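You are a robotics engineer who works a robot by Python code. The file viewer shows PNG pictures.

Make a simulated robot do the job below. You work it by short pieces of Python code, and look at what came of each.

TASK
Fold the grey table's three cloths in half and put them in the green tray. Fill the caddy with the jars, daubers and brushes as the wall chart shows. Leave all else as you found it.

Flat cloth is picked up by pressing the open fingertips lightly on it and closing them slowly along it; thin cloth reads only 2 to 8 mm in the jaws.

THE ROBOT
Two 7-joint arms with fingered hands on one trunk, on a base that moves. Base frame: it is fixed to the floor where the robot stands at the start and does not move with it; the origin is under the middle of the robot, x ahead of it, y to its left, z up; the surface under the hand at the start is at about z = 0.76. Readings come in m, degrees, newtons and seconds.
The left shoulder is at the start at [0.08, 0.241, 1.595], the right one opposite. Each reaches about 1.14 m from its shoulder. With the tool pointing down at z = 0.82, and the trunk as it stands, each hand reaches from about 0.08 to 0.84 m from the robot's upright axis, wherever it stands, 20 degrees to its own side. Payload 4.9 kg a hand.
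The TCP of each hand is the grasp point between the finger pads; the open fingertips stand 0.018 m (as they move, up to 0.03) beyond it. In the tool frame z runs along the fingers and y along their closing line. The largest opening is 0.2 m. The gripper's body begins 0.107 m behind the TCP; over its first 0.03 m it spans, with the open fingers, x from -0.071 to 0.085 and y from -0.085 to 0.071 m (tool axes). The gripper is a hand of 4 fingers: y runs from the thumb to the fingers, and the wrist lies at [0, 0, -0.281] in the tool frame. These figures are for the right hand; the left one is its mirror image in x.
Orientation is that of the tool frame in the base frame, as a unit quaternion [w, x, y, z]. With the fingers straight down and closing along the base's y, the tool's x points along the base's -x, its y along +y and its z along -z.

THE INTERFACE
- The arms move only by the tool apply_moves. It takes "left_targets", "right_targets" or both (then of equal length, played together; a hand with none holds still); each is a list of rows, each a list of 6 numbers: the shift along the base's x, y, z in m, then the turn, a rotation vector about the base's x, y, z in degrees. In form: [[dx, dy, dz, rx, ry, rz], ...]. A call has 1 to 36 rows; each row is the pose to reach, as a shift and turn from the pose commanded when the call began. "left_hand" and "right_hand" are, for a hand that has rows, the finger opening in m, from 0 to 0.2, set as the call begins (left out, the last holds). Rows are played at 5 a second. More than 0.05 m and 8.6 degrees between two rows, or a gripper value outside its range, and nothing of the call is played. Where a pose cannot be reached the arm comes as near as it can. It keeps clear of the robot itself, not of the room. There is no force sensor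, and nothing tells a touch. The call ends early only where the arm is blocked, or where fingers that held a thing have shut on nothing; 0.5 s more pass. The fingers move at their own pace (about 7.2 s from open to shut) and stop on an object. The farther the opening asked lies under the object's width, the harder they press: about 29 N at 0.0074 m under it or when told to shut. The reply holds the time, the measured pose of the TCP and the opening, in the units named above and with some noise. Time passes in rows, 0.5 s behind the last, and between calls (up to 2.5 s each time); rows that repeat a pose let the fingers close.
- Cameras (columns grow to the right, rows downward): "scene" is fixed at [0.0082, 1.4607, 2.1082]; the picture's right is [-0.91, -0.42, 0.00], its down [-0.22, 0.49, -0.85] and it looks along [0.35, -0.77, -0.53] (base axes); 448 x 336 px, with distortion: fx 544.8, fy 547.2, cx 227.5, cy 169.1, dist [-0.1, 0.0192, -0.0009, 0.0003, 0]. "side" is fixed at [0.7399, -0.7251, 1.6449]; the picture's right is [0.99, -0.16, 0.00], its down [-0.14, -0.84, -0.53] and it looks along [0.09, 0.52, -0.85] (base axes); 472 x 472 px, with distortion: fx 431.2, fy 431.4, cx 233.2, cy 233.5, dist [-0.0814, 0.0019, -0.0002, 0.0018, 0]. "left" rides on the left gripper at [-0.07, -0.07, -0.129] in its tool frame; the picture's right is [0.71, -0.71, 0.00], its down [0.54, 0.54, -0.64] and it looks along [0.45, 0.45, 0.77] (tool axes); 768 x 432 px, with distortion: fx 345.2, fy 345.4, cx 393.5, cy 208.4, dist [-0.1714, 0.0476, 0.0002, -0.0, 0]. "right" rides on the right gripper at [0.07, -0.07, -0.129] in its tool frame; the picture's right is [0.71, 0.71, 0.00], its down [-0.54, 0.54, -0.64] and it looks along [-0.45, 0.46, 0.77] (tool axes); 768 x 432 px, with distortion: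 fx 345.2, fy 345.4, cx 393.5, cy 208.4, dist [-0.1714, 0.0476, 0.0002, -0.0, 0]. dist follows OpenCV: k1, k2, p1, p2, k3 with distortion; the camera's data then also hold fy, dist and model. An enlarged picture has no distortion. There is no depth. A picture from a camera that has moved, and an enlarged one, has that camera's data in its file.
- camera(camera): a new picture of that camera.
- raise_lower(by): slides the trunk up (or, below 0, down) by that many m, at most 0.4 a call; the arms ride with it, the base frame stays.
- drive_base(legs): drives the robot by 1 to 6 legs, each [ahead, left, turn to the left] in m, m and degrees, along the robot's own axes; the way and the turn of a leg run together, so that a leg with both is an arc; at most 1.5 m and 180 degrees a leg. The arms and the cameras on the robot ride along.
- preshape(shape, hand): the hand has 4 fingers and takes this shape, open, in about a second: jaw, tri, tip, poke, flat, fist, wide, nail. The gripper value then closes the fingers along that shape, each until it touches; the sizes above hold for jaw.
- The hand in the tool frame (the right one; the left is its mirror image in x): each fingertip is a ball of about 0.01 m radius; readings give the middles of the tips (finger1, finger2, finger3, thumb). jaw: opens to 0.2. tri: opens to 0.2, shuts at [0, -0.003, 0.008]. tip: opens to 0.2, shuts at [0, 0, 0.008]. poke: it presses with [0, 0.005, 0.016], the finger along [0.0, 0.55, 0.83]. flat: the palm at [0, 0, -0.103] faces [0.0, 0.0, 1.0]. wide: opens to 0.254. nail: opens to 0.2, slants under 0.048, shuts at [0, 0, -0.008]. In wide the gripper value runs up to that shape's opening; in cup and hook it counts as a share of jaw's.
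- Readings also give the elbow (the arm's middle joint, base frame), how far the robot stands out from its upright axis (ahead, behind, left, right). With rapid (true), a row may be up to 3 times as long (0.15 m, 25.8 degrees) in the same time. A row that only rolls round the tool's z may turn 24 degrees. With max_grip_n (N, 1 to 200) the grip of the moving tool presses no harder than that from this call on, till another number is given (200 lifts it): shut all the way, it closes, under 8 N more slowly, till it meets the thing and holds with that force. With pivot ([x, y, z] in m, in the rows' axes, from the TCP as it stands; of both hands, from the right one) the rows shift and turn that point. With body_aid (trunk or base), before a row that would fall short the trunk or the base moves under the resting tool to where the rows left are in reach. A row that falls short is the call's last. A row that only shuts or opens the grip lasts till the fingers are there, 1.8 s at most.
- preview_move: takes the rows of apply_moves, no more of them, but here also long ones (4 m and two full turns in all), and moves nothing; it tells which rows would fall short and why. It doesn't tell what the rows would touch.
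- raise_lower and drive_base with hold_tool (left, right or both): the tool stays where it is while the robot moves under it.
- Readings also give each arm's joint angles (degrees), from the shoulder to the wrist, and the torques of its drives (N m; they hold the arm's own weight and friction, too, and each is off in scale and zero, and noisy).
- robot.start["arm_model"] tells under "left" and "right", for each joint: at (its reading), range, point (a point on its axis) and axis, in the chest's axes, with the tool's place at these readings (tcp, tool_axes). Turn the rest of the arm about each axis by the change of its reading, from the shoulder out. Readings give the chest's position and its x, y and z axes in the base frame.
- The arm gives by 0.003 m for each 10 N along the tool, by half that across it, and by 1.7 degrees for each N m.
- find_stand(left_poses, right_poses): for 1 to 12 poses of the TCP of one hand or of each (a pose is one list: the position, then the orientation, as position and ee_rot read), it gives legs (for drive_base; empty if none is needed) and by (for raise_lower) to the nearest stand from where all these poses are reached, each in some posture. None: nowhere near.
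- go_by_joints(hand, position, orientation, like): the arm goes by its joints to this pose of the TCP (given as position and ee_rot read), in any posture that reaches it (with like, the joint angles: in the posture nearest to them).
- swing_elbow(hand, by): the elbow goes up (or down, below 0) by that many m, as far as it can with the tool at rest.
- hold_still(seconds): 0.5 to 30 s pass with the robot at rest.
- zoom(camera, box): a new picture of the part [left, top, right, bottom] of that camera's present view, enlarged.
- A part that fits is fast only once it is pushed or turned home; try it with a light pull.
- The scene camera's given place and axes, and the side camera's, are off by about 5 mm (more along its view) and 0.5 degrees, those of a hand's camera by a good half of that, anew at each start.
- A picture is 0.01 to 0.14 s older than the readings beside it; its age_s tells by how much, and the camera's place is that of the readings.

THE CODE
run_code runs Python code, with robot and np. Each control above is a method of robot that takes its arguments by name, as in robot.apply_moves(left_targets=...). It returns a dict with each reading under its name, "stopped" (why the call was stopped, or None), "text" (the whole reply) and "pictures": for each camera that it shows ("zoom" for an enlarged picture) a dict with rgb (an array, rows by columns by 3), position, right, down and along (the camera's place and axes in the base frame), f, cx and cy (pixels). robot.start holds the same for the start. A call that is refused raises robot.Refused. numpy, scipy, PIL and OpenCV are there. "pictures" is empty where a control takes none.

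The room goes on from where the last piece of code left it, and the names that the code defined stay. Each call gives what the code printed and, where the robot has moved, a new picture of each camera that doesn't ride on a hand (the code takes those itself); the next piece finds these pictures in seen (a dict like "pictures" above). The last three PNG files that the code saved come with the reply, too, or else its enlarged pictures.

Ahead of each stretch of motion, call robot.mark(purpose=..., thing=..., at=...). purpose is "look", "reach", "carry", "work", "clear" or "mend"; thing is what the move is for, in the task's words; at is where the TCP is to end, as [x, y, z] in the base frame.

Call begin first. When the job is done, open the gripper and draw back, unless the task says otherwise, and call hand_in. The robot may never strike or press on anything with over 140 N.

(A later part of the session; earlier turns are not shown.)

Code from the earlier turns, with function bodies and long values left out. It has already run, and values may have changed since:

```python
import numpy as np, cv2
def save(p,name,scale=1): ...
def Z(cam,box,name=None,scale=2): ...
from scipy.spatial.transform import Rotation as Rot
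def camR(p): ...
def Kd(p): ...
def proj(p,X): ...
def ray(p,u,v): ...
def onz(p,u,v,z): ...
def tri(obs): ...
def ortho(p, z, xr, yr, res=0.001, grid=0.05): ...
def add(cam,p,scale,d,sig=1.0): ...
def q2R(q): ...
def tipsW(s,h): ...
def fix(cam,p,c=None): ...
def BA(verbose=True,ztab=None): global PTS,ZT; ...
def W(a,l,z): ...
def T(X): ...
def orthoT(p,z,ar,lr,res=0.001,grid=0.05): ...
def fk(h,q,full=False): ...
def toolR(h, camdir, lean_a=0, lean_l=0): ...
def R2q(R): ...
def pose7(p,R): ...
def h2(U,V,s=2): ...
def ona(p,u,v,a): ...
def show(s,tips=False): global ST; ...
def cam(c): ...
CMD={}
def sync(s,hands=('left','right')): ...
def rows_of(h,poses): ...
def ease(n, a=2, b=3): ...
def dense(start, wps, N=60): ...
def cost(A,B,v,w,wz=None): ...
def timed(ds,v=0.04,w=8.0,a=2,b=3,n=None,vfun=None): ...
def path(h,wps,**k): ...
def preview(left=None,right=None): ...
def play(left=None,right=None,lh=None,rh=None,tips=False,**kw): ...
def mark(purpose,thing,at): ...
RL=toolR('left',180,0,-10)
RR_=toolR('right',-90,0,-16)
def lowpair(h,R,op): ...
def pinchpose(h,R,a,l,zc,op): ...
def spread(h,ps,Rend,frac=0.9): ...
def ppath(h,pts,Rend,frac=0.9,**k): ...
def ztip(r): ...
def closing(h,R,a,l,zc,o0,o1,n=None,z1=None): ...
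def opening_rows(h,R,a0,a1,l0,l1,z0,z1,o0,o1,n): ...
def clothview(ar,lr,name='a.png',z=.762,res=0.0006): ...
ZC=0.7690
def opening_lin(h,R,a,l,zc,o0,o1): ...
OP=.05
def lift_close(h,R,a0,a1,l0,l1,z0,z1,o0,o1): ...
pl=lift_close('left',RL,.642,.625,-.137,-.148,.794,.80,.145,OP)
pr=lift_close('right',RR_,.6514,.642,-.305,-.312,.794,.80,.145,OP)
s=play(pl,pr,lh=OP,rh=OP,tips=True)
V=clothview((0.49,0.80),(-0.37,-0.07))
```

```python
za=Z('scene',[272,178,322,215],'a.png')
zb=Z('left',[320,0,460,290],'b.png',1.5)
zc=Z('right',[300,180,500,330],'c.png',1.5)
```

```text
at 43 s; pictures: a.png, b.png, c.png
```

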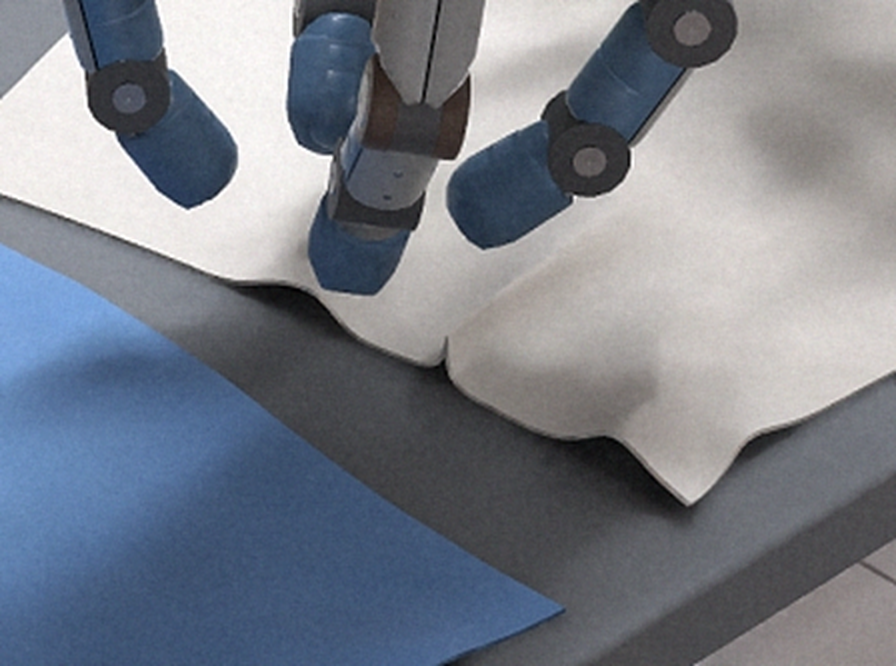

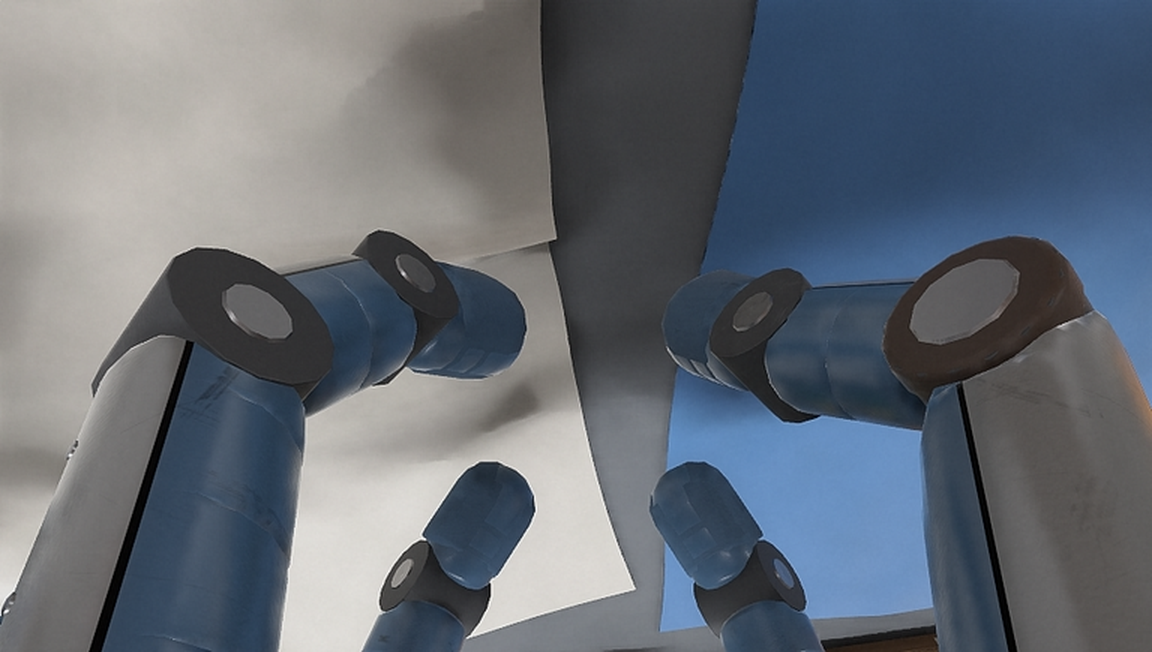

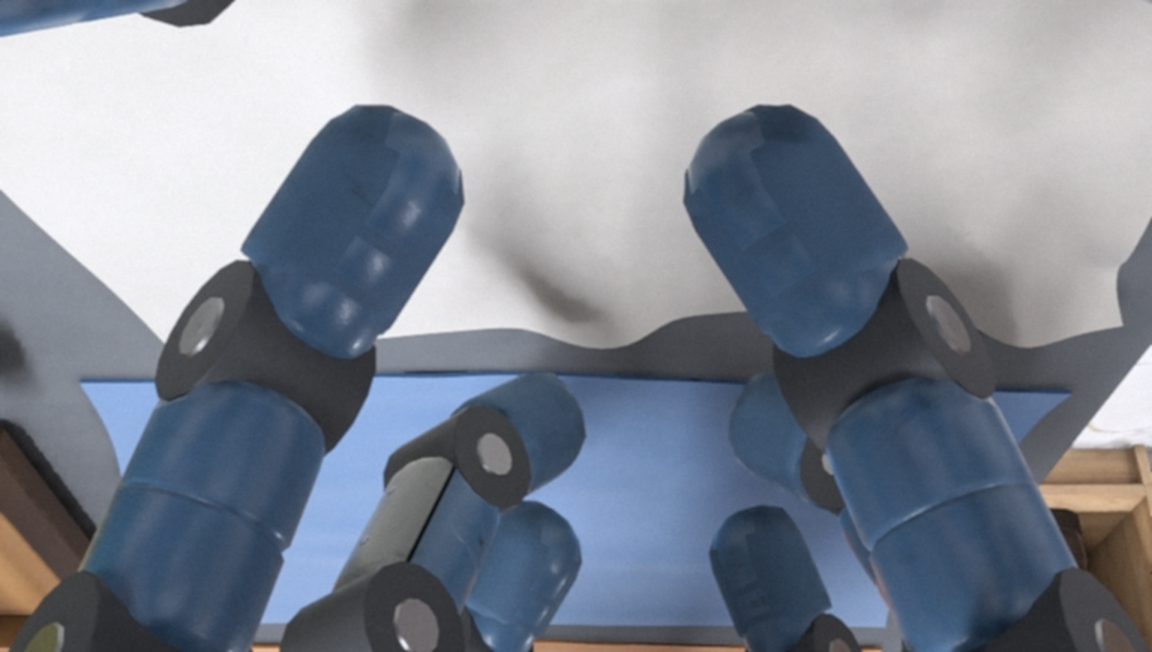

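```python
def yaw(R,d): return Rot.from_rotvec([0,0,np.radians(d)])*R
ZC=0.7700
def pp(h,a,l,z,y=0,op=None): return pinchpose(h,yaw(RL if h=='left' else RR_,y),a,l,z,OP if op is None else op)
wl=[pp('left',.68,-.142,.795,4)+(.02,),pp('left',.68,-.142,ZC,4)]
wr=[pp('right',.70,-.296,.795,3)+(.02,),pp('right',.70,-.296,ZC,3)]
mark('mend','white cloth',wl[-1][0])
s=play(path('left',wl,n=7),path('right',wr,n=7))
wl=[pp('left',.717,-.157,ZC,-5)];wr=[pp('right',.718,-.316,ZC,-2)]
mark('mend','white cloth',wl[-1][0])
s=play(path('left',wl,n=7),path('right',wr,n=7))
wl=[pp('left',.717,-.157,.795,-5)+(.015,),pp('left',.650,-.156,.792,0)];wr=[pp('right',.718,-.316,.795,-2)+(.015,),pp('right',.650,-.32,.792,0)]
mark('reach','white cloth',wl[-1][0])
s=play(path('left',wl,n=7),path('right',wr,n=7))
V=clothview((0.49,0.80),(-0.38,-0.08))
save(V[1],'c.png',2)
```

```text
t 44.7 stopped None
left T [ 0.6785 -0.1192  0.7835] open 0.05 q [50.9, 71.1, -122.7, 120.5, 59.0, -83.3, 63.5] elb [0.75 0.22 1.2 ]
right T [ 0.6995 -0.2746  0.7861] open 0.0508 q [28.9, 55.2, -99.6, 98.6, 65.1, -75.7, -90.8] elb [ 0.4  -0.64  1.1 ]
  err left [ 0.1 -0.1  1.3] [-0.07  0.12 -0.01]
  err right [ 0.6 -0.2  1.6] [-0.21 -0.17 -0.07]
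t 46.6 stopped None
left T [ 0.7176 -0.1342  0.7836] open 0.0499 q [47.7, 73.5, -121.3, 115.8, 61.3, -80.8, 52.3] elb [0.76 0.2  1.22]
right T [ 0.7182 -0.2928  0.7864] open 0.0506 q [29.4, 55.1, -98.0, 96.4, 65.3, -75.4, -89.3] elb [ 0.4  -0.64  1.1 ]
  err left [-1.4 -0.1  1.4] [-0.12  0.19 -0.14]
  err right [-0.6  1.7  1.9] [-0.05  0.06  0.13]
t 48.5 stopped None
left T [ 0.65   -0.1329  0.8045] open 0.0497 q [48.1, 71.9, -122.0, 124.7, 59.6, -85.5, 65.4] elb [0.76 0.2  1.2 ]
right T [ 0.6507 -0.2984  0.8064] open 0.0502 q [38.0, 54.8, -103.0, 109.0, 63.0, -78.2, -86.0] elb [ 0.35 -0.67  1.1 ]
  err left [-0.   0.1  0.3] [-0.11  0.31  0.02]
  err right [ 0.7  0.  -0.1] [ 0.2  -0.15 -0.13]
at 48 s; pictures: scene, side, a.png, c.png
```

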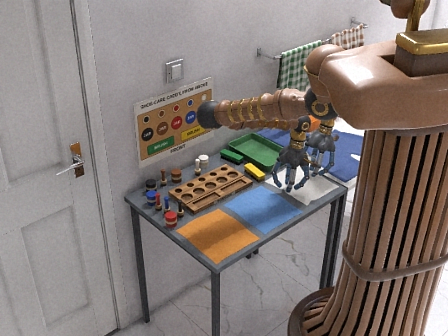

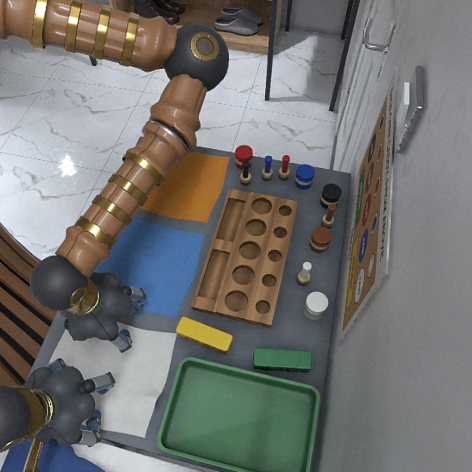

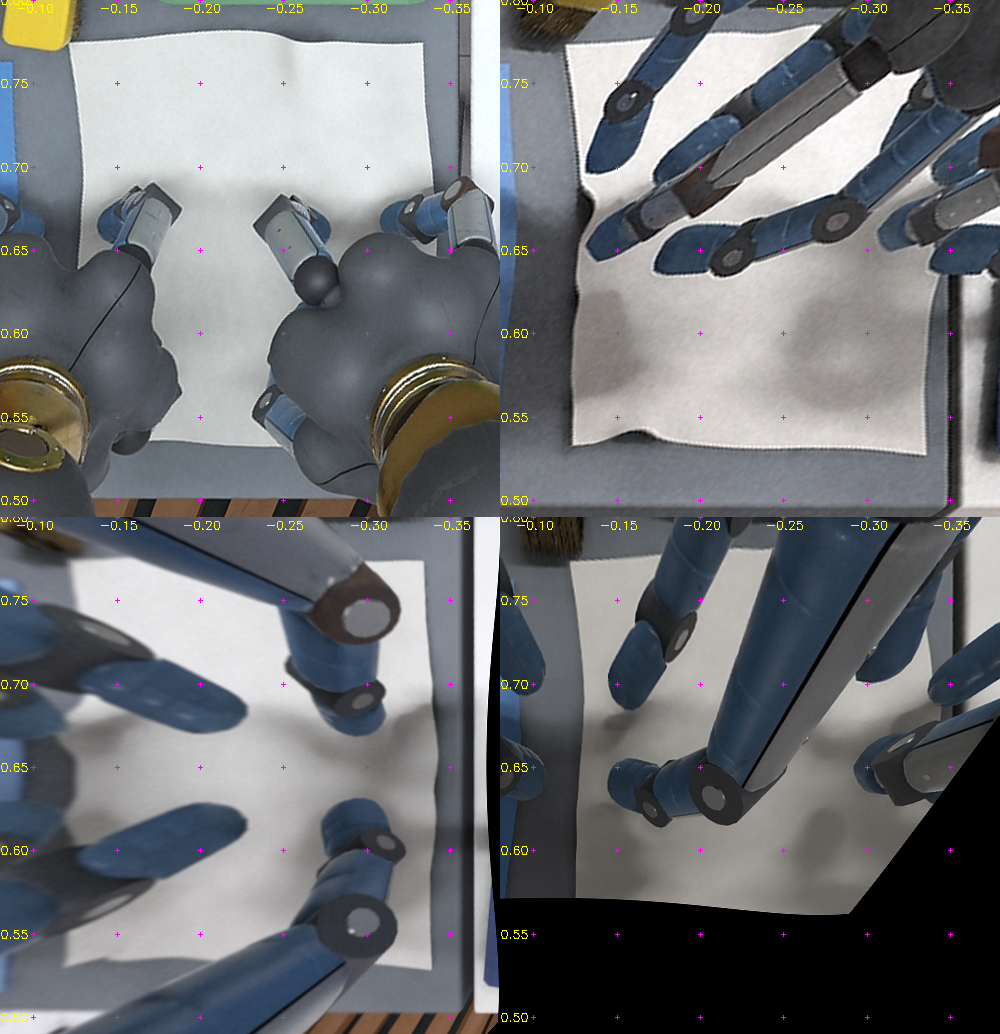

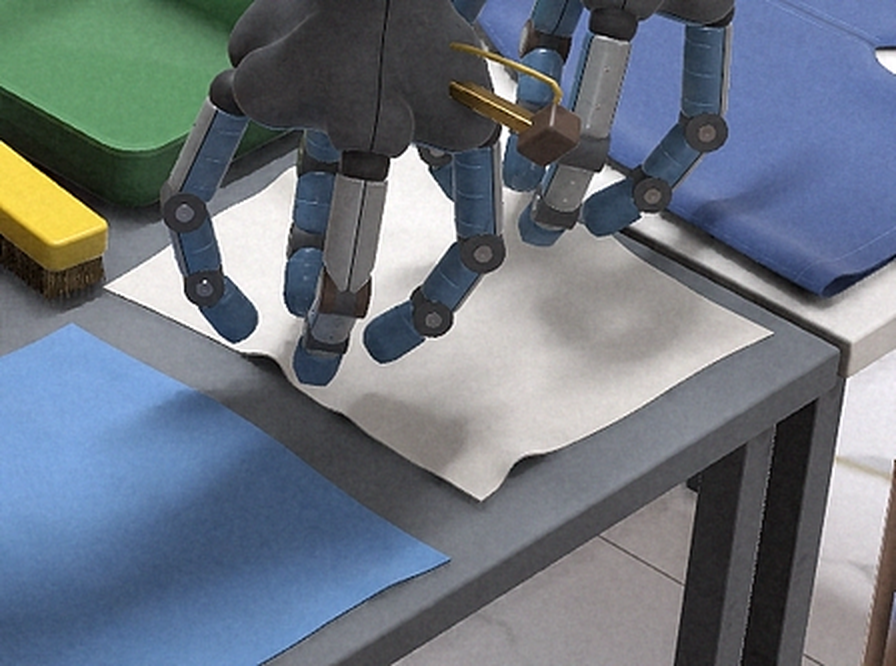

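```python
ZC=0.7700
aL,lL,aR,lR=.6565,-.152,.6515,-.321
hl=pp('left',aL,lL,ZC);hr=pp('right',aR,lR,ZC)
mark('reach','white cloth',hl[0])
s=play(path('left',[hl],n=4,b=3),path('right',[hr],n=4,b=3))
pl=closing('left',RL,aL,lL,ZC,OP,.02,n=5);pr=closing('right',RR_,aR,lR,ZC,OP,.02,n=5)
mark('work','white cloth',pl[-1][0])
s=play(pl,pr,lh=.02,rh=.02,tips=True)
if s['stopped']: sync(s)
V=clothview((0.49,0.80),(-0.38,-0.08))
Z('right',[300,70,500,230],'r.png',1.5);Z('scene',[272,170,332,215],'c.png')
```

```text
t 49.6 stopped None
left T [ 0.6563 -0.1299  0.7835] open 0.0499 q [48.5, 70.8, -123.7, 122.1, 57.9, -83.6, 63.8] elb [0.75 0.2  1.2 ]
right T [ 0.6526 -0.3     0.7863] open 0.0506 q [37.9, 54.3, -104.6, 106.7, 62.2, -76.0, -87.2] elb [ 0.35 -0.67  1.1 ]
  err left [-0.2 -0.9  1.3] [-0.2   0.24  0.01]
  err right [ 1.1 -0.5  1.8] [ 0.01 -0.28 -0.15]
t 51.1 stopped None
left T [ 0.6563 -0.1398  0.7808] open 0.0211 q [47.2, 70.1, -123.0, 121.0, 58.2, -84.0, 64.0] elb [0.75 0.19 1.19]
   tips [[-0.0101, 0.0002, 0.0024], [-0.0005, 0.0112, 0.0038], [0.0089, -0.0015, 0.0034], [0.0, -0.013, 0.0045]] 
   tq [-0.05, 21.36, 10.38, 6.6, 0.14, -0.14, -0.12] tipz [0.7772 0.7756 0.7787 0.778 ]
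right T [ 0.6521 -0.3096  0.7821] open 0.0203 q [38.9, 54.4, -105.0, 106.3, 62.6, -75.7, -88.4] elb [ 0.35 -0.67  1.1 ]
   tips [[0.0138, 0.0011, 0.005], [0.0005, 0.0134, 0.0046], [-0.0144, -0.0004, 0.0049], [-0.0006, -0.0168, 0.0066]] 
   tq [0.27, 32.24, 12.36, 10.4, 0.72, 0.41, 0.18] tipz [0.7748 0.7802 0.7802 0.7726]
  err left [-0.2 -0.3  0.5] [-0.11  0.31  0.02]
  err right [ 0.6 -0.   0.5] [ 0.14 -0.06 -0.11]
at 52 s; pictures: scene, side, a.png, r.png, c.png
```

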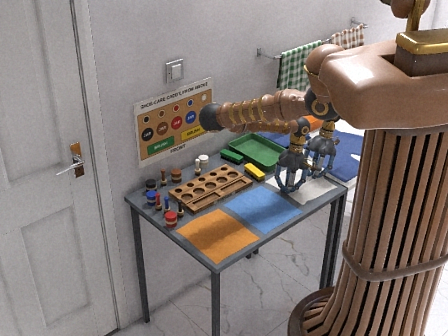

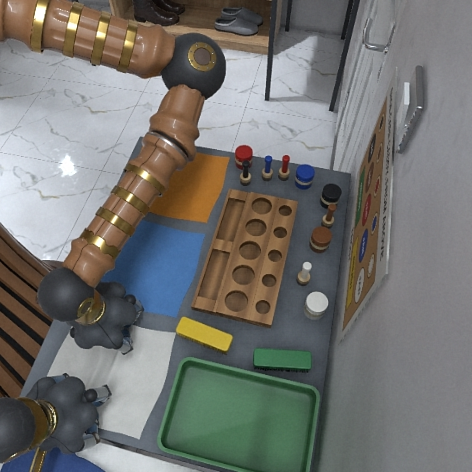

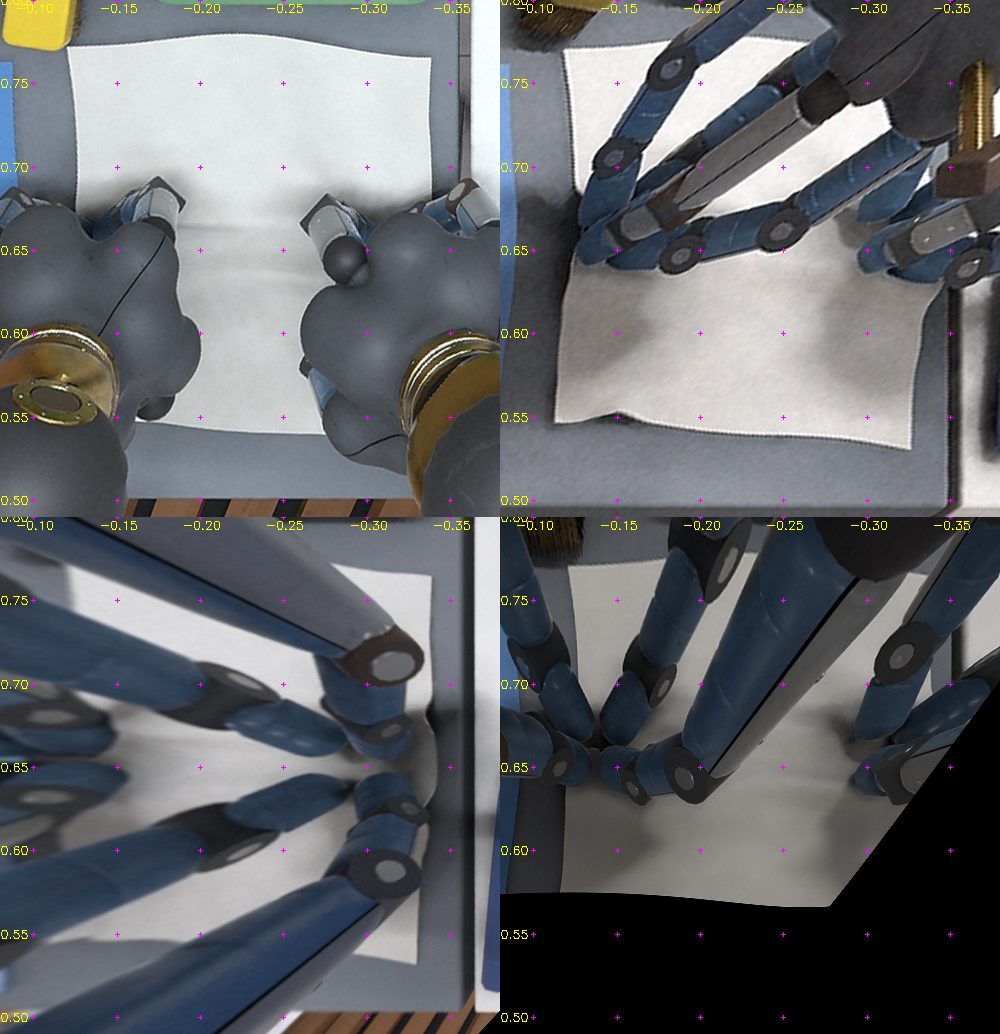

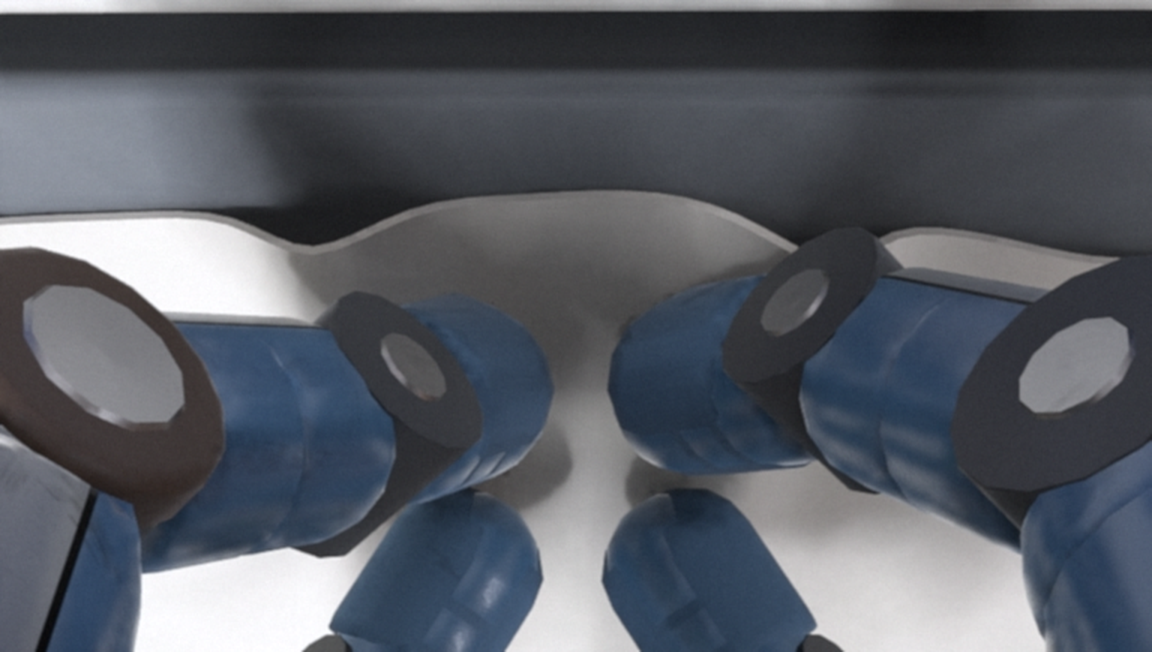

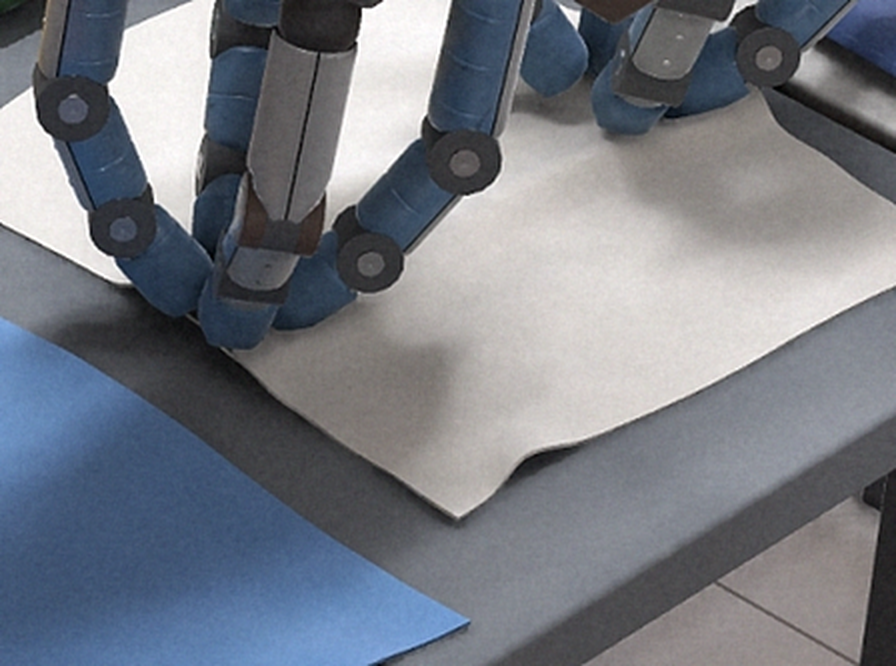

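```python
Z('left',[290,90,500,250],'a.png',1.5);Z('right',[350,220,450,300],'b.png',1.5);Z('scene',[278,182,308,204],'c.png')
```

```text
at 52 s; pictures: a.png, b.png, c.png
```

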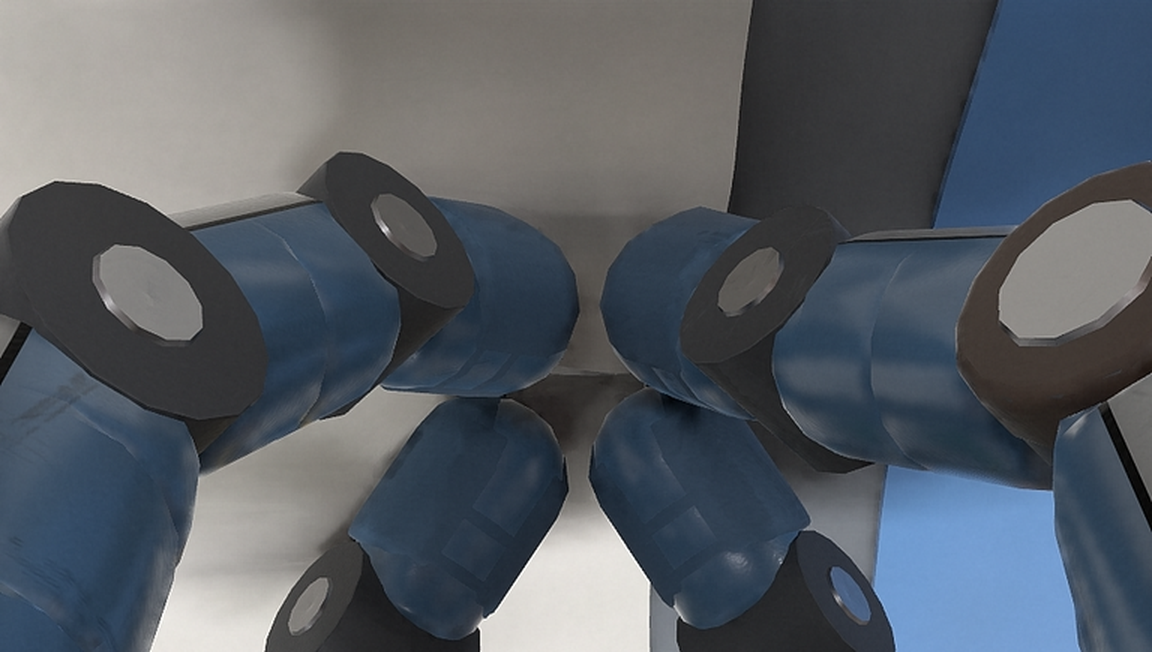

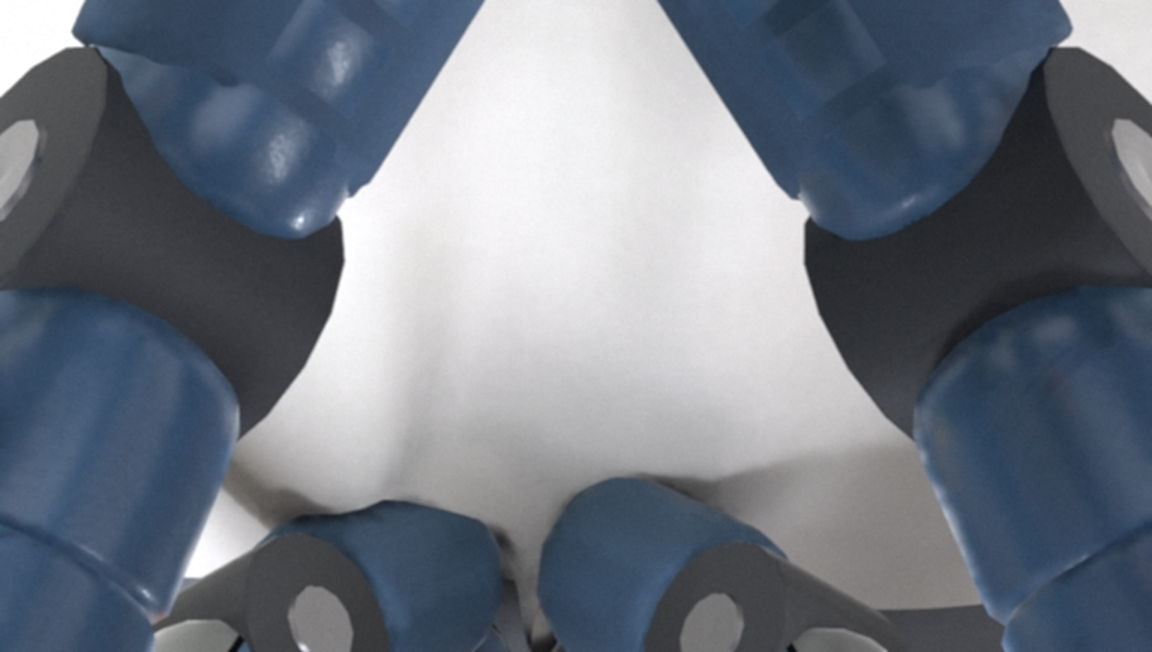

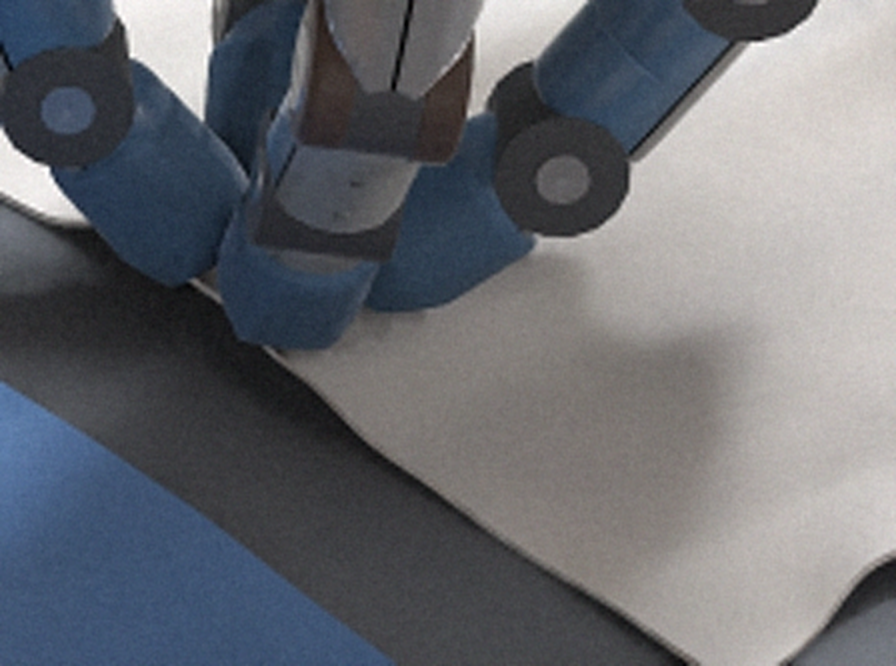

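```python
mark('mend','white cloth',CMD['left'][0]+[0,0,.015])
s=play(path('left',[(CMD['left'][0]+[0,0,.015],RL)],n=2,a=1,b=1),path('right',[(CMD['right'][0]+[0,0,.015],RR_)],n=2,a=1,b=1),tips=True)
OP=.072
pl=lift_close('left',RL,.6565,.6605,-.152,-.148,.785,.787,.02,OP);pr=lift_close('right',RR_,.6515,.650,-.321,-.316,.785,.787,.02,OP)
mark('mend','white cloth',pl[-1][0])
s=play(pl,pr,lh=OP,rh=OP,tips=True)
V=clothview((0.49,0.80),(-0.38,-0.08))
save(V[2],'r.png',1.5);Z('scene',[272,170,332,215],'c.png')
```

```text
t 53.1 stopped stopped in row 1 (right hand): the held thing left the tool; the commanded pose is now the measured one
left T [ 0.6571 -0.1397  0.7823] open 0.016 q [47.2, 70.2, -122.9, 121.1, 58.4, -84.1, 63.9] elb [0.75 0.19 1.19]
   tips [[-0.017, 0.0004, 0.0069], [0.0006, 0.0184, 0.0082], [0.016, -0.0001, 0.0072], [0.0006, -0.0165, 0.0087]] 
   tq [-0.03, 21.43, 10.37, 6.73, 0.12, -0.13, -0.09] tipz [0.7735 0.772  0.7771 0.7759]
right T [ 0.6512 -0.3095  0.7851] open 0.02 q [39.0, 54.5, -104.9, 106.7, 62.7, -76.0, -88.2] elb [ 0.35 -0.67  1.1 ]
   tips [[0.0207, 0.0, 0.0089], [-0.0001, 0.0203, 0.0074], [-0.0213, 0.0005, 0.0078], [0.0001, -0.0218, 0.0094]] 
   tq [0.61, 32.31, 10.92, 9.7, 0.16, 0.3, 0.14] tipz [0.7725 0.782  0.7819 0.7718]
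  err left [  0.6  -0.2 -13. ] [-0.11  0.31  0.02]
  err right [ -0.3   0.1 -11.5] [ 0.14 -0.06 -0.11]
t: 53.1
left_position: [0.5503, -0.3853, 0.7823]
left_ee_rot: [-0.073, 0.978, 0.19, 0.046]
left_opening: 0.016
left_shape: jaw
left_fingertips: [[-0.017, 0.0004, 0.0069], [0.0006, 0.0184, 0.0082], [0.016, -0.0001, 0.0072], [0.0006, -0.0165, 0.0087]]
left_joint angles: [47.2, 70.2, -122.9, 121.1, 58.4, -84.1, 63.9]
left_joint torques: [-0.03, 21.43, 10.37, 6.73, 0.12, -0.13, -0.09]
left_elbow: [0.769, -0.116, 1.192]
right_position: [0.4785, -0.5393, 0.7851]
right_ee_rot: [0.079, -0.188, 0.972, 0.116]
right_opening: 0.02
right_shape: jaw
right_fingertips: [[0.0207, 0.0, 0.0089], [-0.0001, 0.0203, 0.0074], [-0.0213, 0.0005, 0.0078], [0.0001, -0.0218, 0.0094]]
right_joint angles: [39.0, 54.5, -104.9, 106.7, 62.7, -76.0, -88.2]
right_joint torques: [0.61, 32.31, 10.92, 9.7, 0.16, 0.3, 0.14]
right_elbow: [0.058, -0.754, 1.096]
left joints allow a turn about the tool's z of: [250.0, -140.0]
right joints allow a turn about the tool's z of: [290.0, -90.0]
trunk travel left (down, up): [-0.382, 0.458]
robot x, y, heading: [0.1261, -0.1773, -47.9]
stands out: [0.59, 0.3, 0.6, 0.51]
chest position: [0.128, -0.1817, 1.3643]
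chest axes: [[0.6703, -0.7421, -0.004], [0.7421, 0.6703, -0.0005], [0.0031, -0.0026, 1.0]]
stopped in row 1 (right hand): the held thing left the tool; the commanded pose is now the measured one
t 55.6 stopped None
left T [ 0.6614 -0.1174  0.7874] open 0.0725 q [50.3, 71.6, -123.9, 123.0, 58.0, -83.6, 62.7] elb [0.75 0.22 1.2 ]
   tips [[-0.0451, -0.0001, 0.0083], [0.0001, 0.0461, 0.0075], [0.0465, -0.0001, 0.0084], [0.0005, -0.0448, 0.0082]] 
   tq [0.19, 22.05, 10.64, 6.78, 0.29, -0.22, -0.08] tipz [0.7739 0.7742 0.7846 0.785 ]
right T [ 0.6502 -0.287   0.7909] open 0.0722 q [36.8, 54.0, -104.1, 107.5, 61.8, -76.7, -85.5] elb [ 0.36 -0.66  1.09]
   tips [[0.0451, 0.0, 0.0085], [0.0002, 0.0451, 0.0077], [-0.0447, -0.0003, 0.008], [0.0004, -0.0462, 0.0079]] 
   tq [0.39, 31.52, 11.41, 10.49, 0.58, 0.69, 0.17] tipz [0.7738 0.7923 0.792  0.7742]
  err left [  0.9  -0.  -13.1] [-0.11  0.31  0.02]
  err right [  0.2  -0.  -12.8] [ 0.14 -0.06 -0.11]
at 56 s; pictures: scene, side, a.png, r.png, c.png
```

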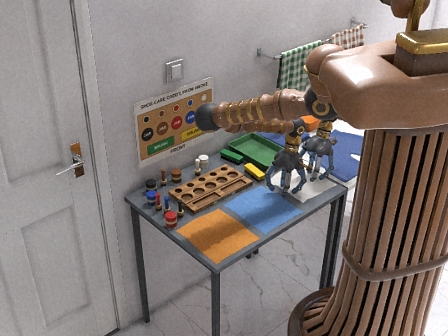

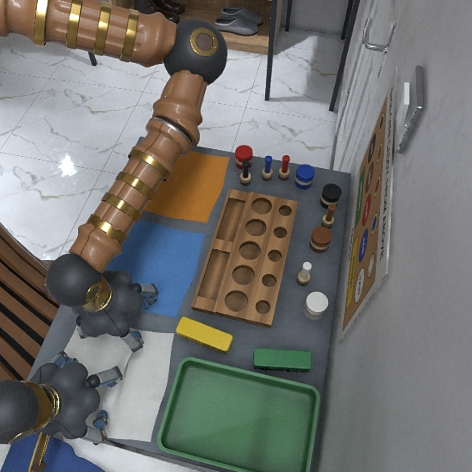

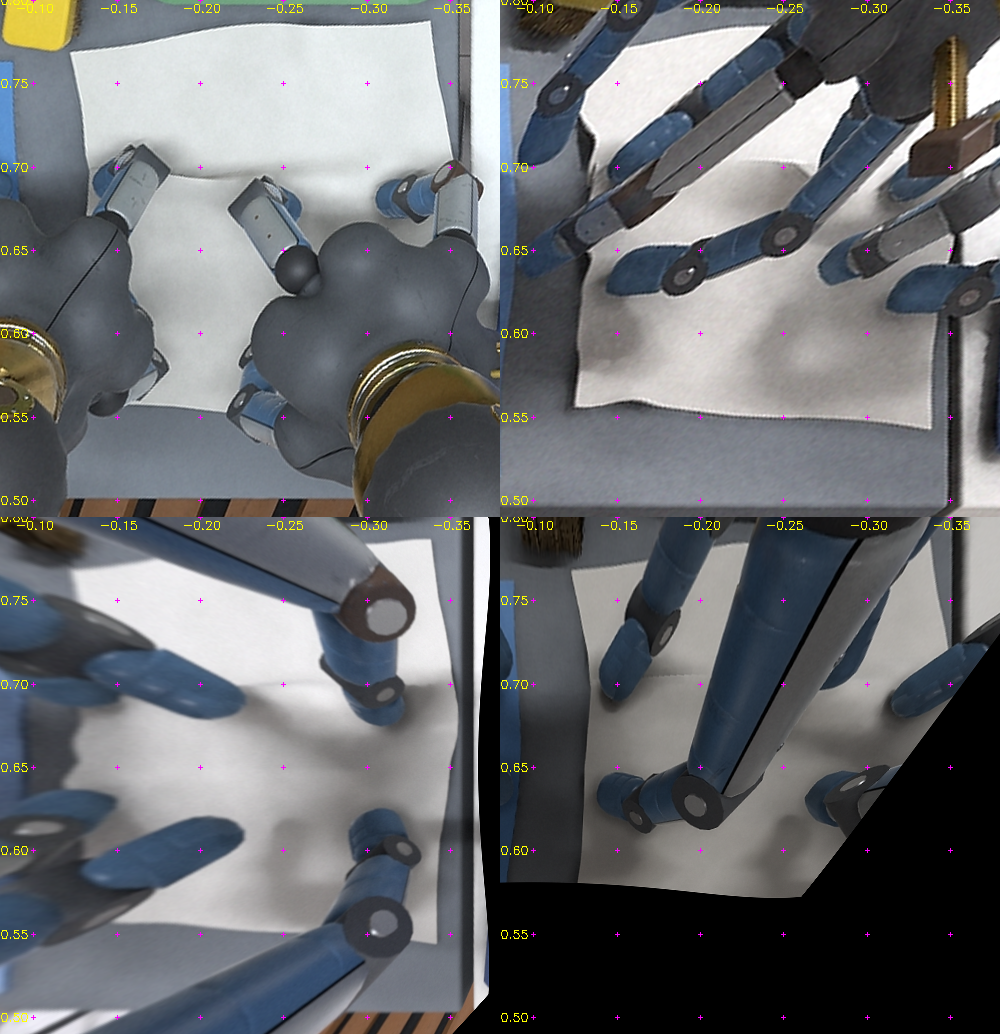

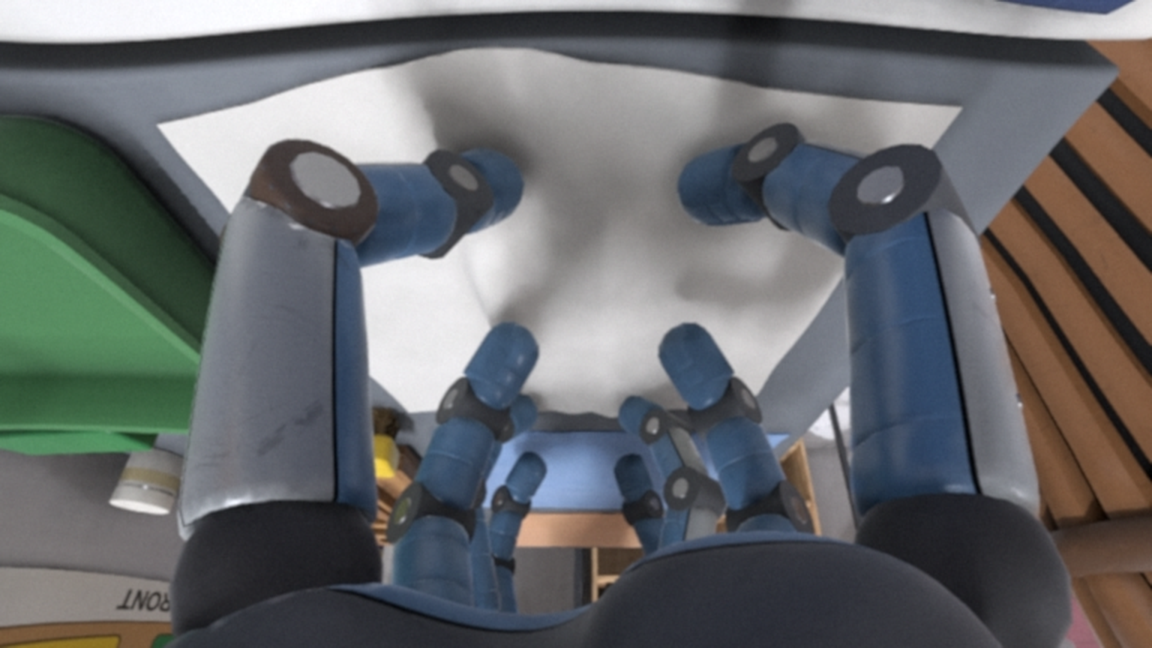

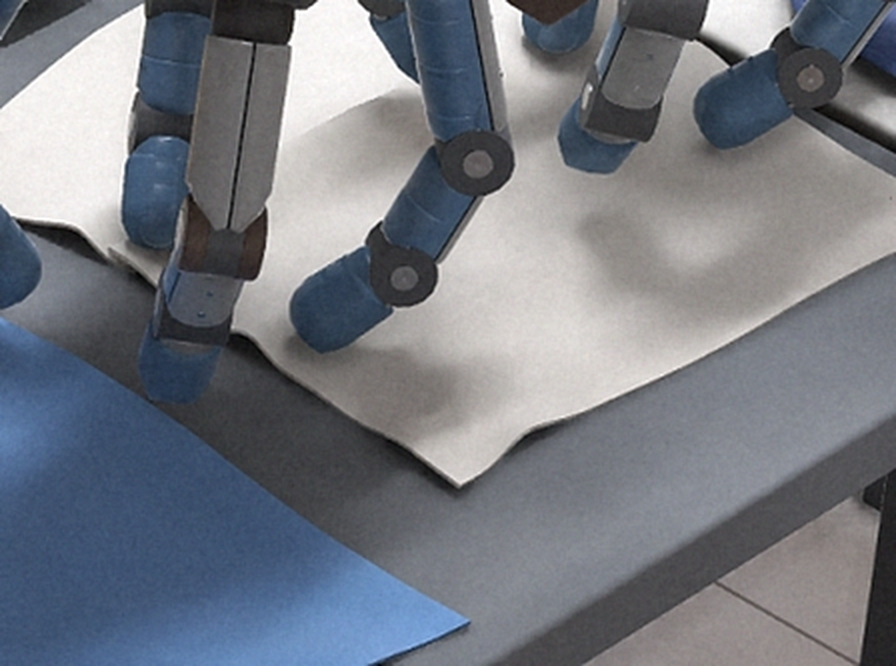

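```python
class Stop(Exception): pass
_play=play
def play(*a,ok=False,**k):
    import io,contextlib
    buf=io.StringIO()
    with contextlib.redirect_stdout(buf): s=_play(*a,**k)
    txt=buf.getvalue()
    if s['stopped']:
        txt=txt[:txt.find('t: ')] ; sync(s)
    print(txt,end='')
    if s['stopped'] and not ok: raise Stop(s['stopped'])
    return s
sync(ST)
ZC=0.7700
wl=[pp('left',.655,-.149,.790)+(.012,),pp('left',.622,-.150,.790)+(.012,),pp('left',.620,-.150,ZC)]
wr=[pp('right',.645,-.316,.790)+(.012,),pp('right',.617,-.318,.790)+(.012,),pp('right',.615,-.318,ZC)]
mark('mend','white cloth',wl[-1][0])
s=play(path('left',wl,n=7,a=1),path('right',wr,n=7,a=1))
wl=[pp('left',.580,-.145,ZC,1)];wr=[pp('right',.594,-.313,ZC,1)]
mark('mend','white cloth',wl[-1][0])
s=play(path('left',wl,n=7),path('right',wr,n=7))
wl=[pp('left',.580,-.145,.795,1)+(.015,),pp('left',.642,-.148,.79,0)];wr=[pp('right',.594,-.313,.795,1)+(.015,),pp('right',.645,-.314,.79,0)]
mark('reach','white cloth',wl[-1][0])
s=play(path('left',wl,n=7),path('right',wr,n=7))
V=clothview((0.49,0.80),(-0.38,-0.08))
save(V[1],'c.png',2)
```

```text
t 57.3 stopped None
left T [ 0.6196 -0.1202  0.7849] open 0.0727 q [48.9, 69.6, -126.1, 126.4, 55.0, -85.6, 68.5] elb [0.75 0.21 1.19]
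right T [ 0.6162 -0.2893  0.7887] open 0.0724 q [41.2, 53.4, -108.0, 112.3, 59.4, -76.9, -83.8] elb [ 0.33 -0.67  1.09]
  err left [-0.4 -0.9  1.4] [ 0.06 -0.13 -0.02]
  err right [ 1.2 -0.4  2. ] [ 0.08 -0.37 -0.16]
t 59.1 stopped None
left T [ 0.5806 -0.1152  0.7846] open 0.0727 q [49.2, 67.5, -128.4, 130.1, 52.0, -87.6, 73.6] elb [0.74 0.2  1.17]
right T [ 0.5941 -0.284   0.7882] open 0.0733 q [42.7, 53.3, -110.2, 115.1, 58.2, -77.2, -83.0] elb [ 0.32 -0.68  1.09]
  err left [ 1.1 -0.9  1.1] [-0.16 -0.1   0.04]
  err right [ 0.6 -0.1  1.5] [-0.02 -0.2   0.16]
t 61.1 stopped None
left T [ 0.6419 -0.1171  0.8036] open 0.072 q [50.2, 71.6, -123.4, 126.5, 58.1, -86.0, 65.9] elb [0.75 0.22 1.2 ]
right T [ 0.6452 -0.2844  0.8068] open 0.0713 q [36.8, 54.6, -103.2, 109.4, 62.7, -78.5, -84.5] elb [ 0.36 -0.67  1.1 ]
  err left [-0.1  0.3  0.1] [0.12 0.15 0.36]
  err right [0.2 0.5 0.1] [0.13 0.32 0.17]
at 61 s; pictures: scene, side, a.png, c.png
```

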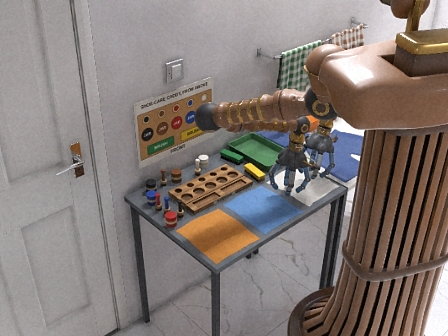

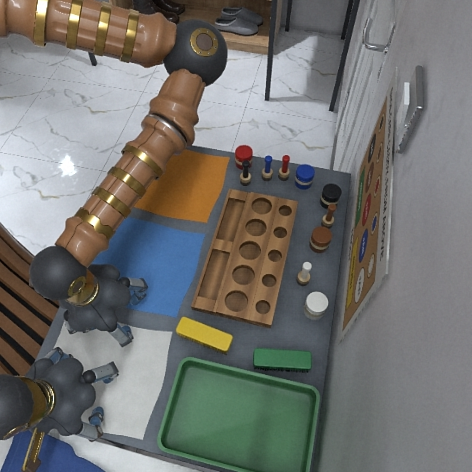

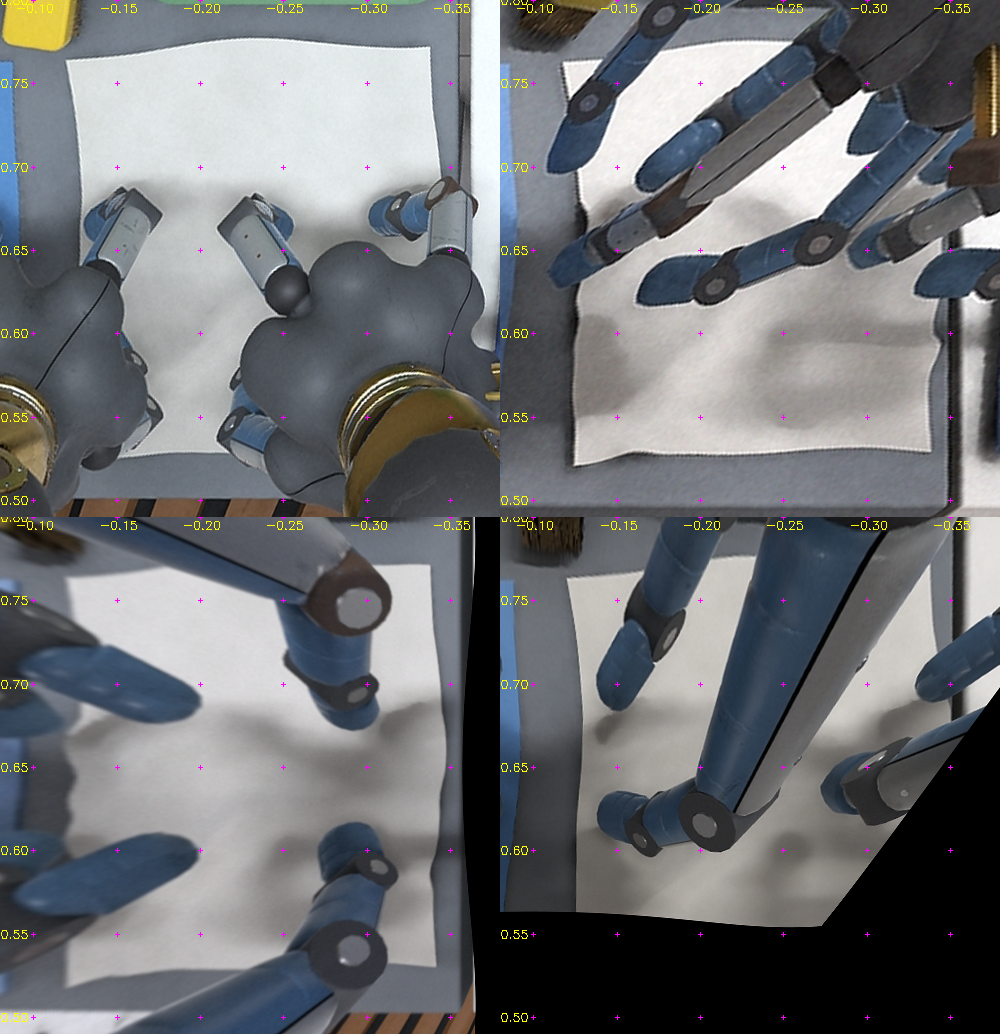

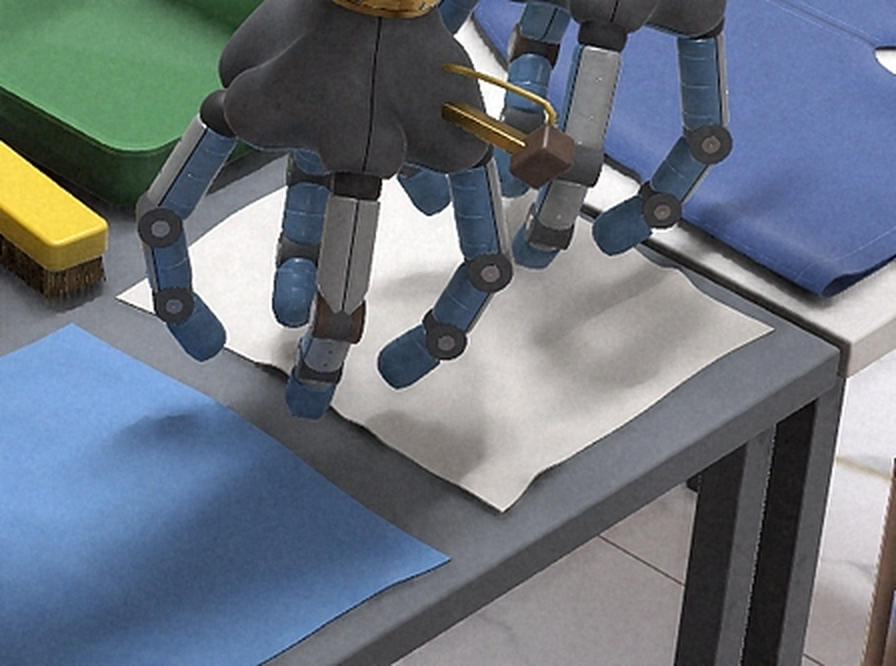

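```python
OP=.092;ZC=.769
aL,lL,aR,lR=.6455,-.149,.650,-.320
hl=pp('left',aL,lL,ZC);hr=pp('right',aR,lR,ZC)
mark('reach','white cloth',hl[0])
s=play(path('left',[hl],n=6,a=3,b=2),path('right',[hr],n=6,a=3,b=2),lh=OP,rh=OP)
pl=closing('left',RL,aL,lL,ZC,OP,.04,n=9,z1=.7658);pr=closing('right',RR_,aR,lR,ZC,OP,.04,n=9,z1=.7658)
mark('work','white cloth',pl[-1][0])
s=play(pl,pr,lh=.04,rh=.04,tips=True,ok=True)
V=clothview((0.49,0.80),(-0.38,-0.08))
Z('right',[300,70,500,230],'r.png',1.5);Z('left',[290,90,500,250],'l.png',1.5)
```

```text
t 63.2 stopped None
left T [ 0.6451 -0.1125  0.786 ] open 0.0925 q [51.2, 70.8, -125.1, 124.9, 56.3, -84.1, 64.5] elb [0.74 0.22 1.2 ]
right T [ 0.6496 -0.2842  0.7905] open 0.0914 q [36.1, 53.8, -103.8, 107.2, 61.8, -77.4, -85.5] elb [ 0.36 -0.66  1.09]
  err left [-0.4 -1.1  2.2] [-0.46  0.18  0.34]
  err right [-0.4 -0.   2.9] [-0.22  0.23  0.15]
t 65.5 stopped None
left T [ 0.6453 -0.1283  0.78  ] open 0.0398 q [48.4, 69.9, -124.4, 122.9, 56.7, -84.3, 64.9] elb [0.75 0.2  1.19]
   tips [[-0.0251, -0.0013, 0.005], [0.0007, 0.0252, 0.0055], [0.0292, 0.0002, 0.0078], [-0.0002, -0.0301, 0.0084]] 
   tq [-1.8, 18.54, 10.01, 5.1, -0.47, 1.57, -0.14] tipz [0.7722 0.7716 0.7758 0.7754]
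right T [ 0.6499 -0.3006  0.7813] open 0.0328 q [38.4, 53.7, -104.8, 106.4, 61.8, -76.0, -88.0] elb [ 0.35 -0.67  1.09]
   tips [[0.0227, -0.0001, 0.0061], [0.0, 0.0219, 0.0062], [-0.0214, -0.0001, 0.0057], [0.0004, -0.0202, 0.005]] 
   tq [0.54, 33.03, 10.35, 8.76, -0.08, -0.41, 0.23] tipz [0.7709 0.7796 0.7801 0.7725]
  err left [-0.2  1.2  2.6] [-0.07  0.05 -0.01]
  err right [-0.1  1.3  2. ] [ 0.1  -0.25  0.09]
at 66 s; pictures: scene, side, a.png, r.png, l.png
```

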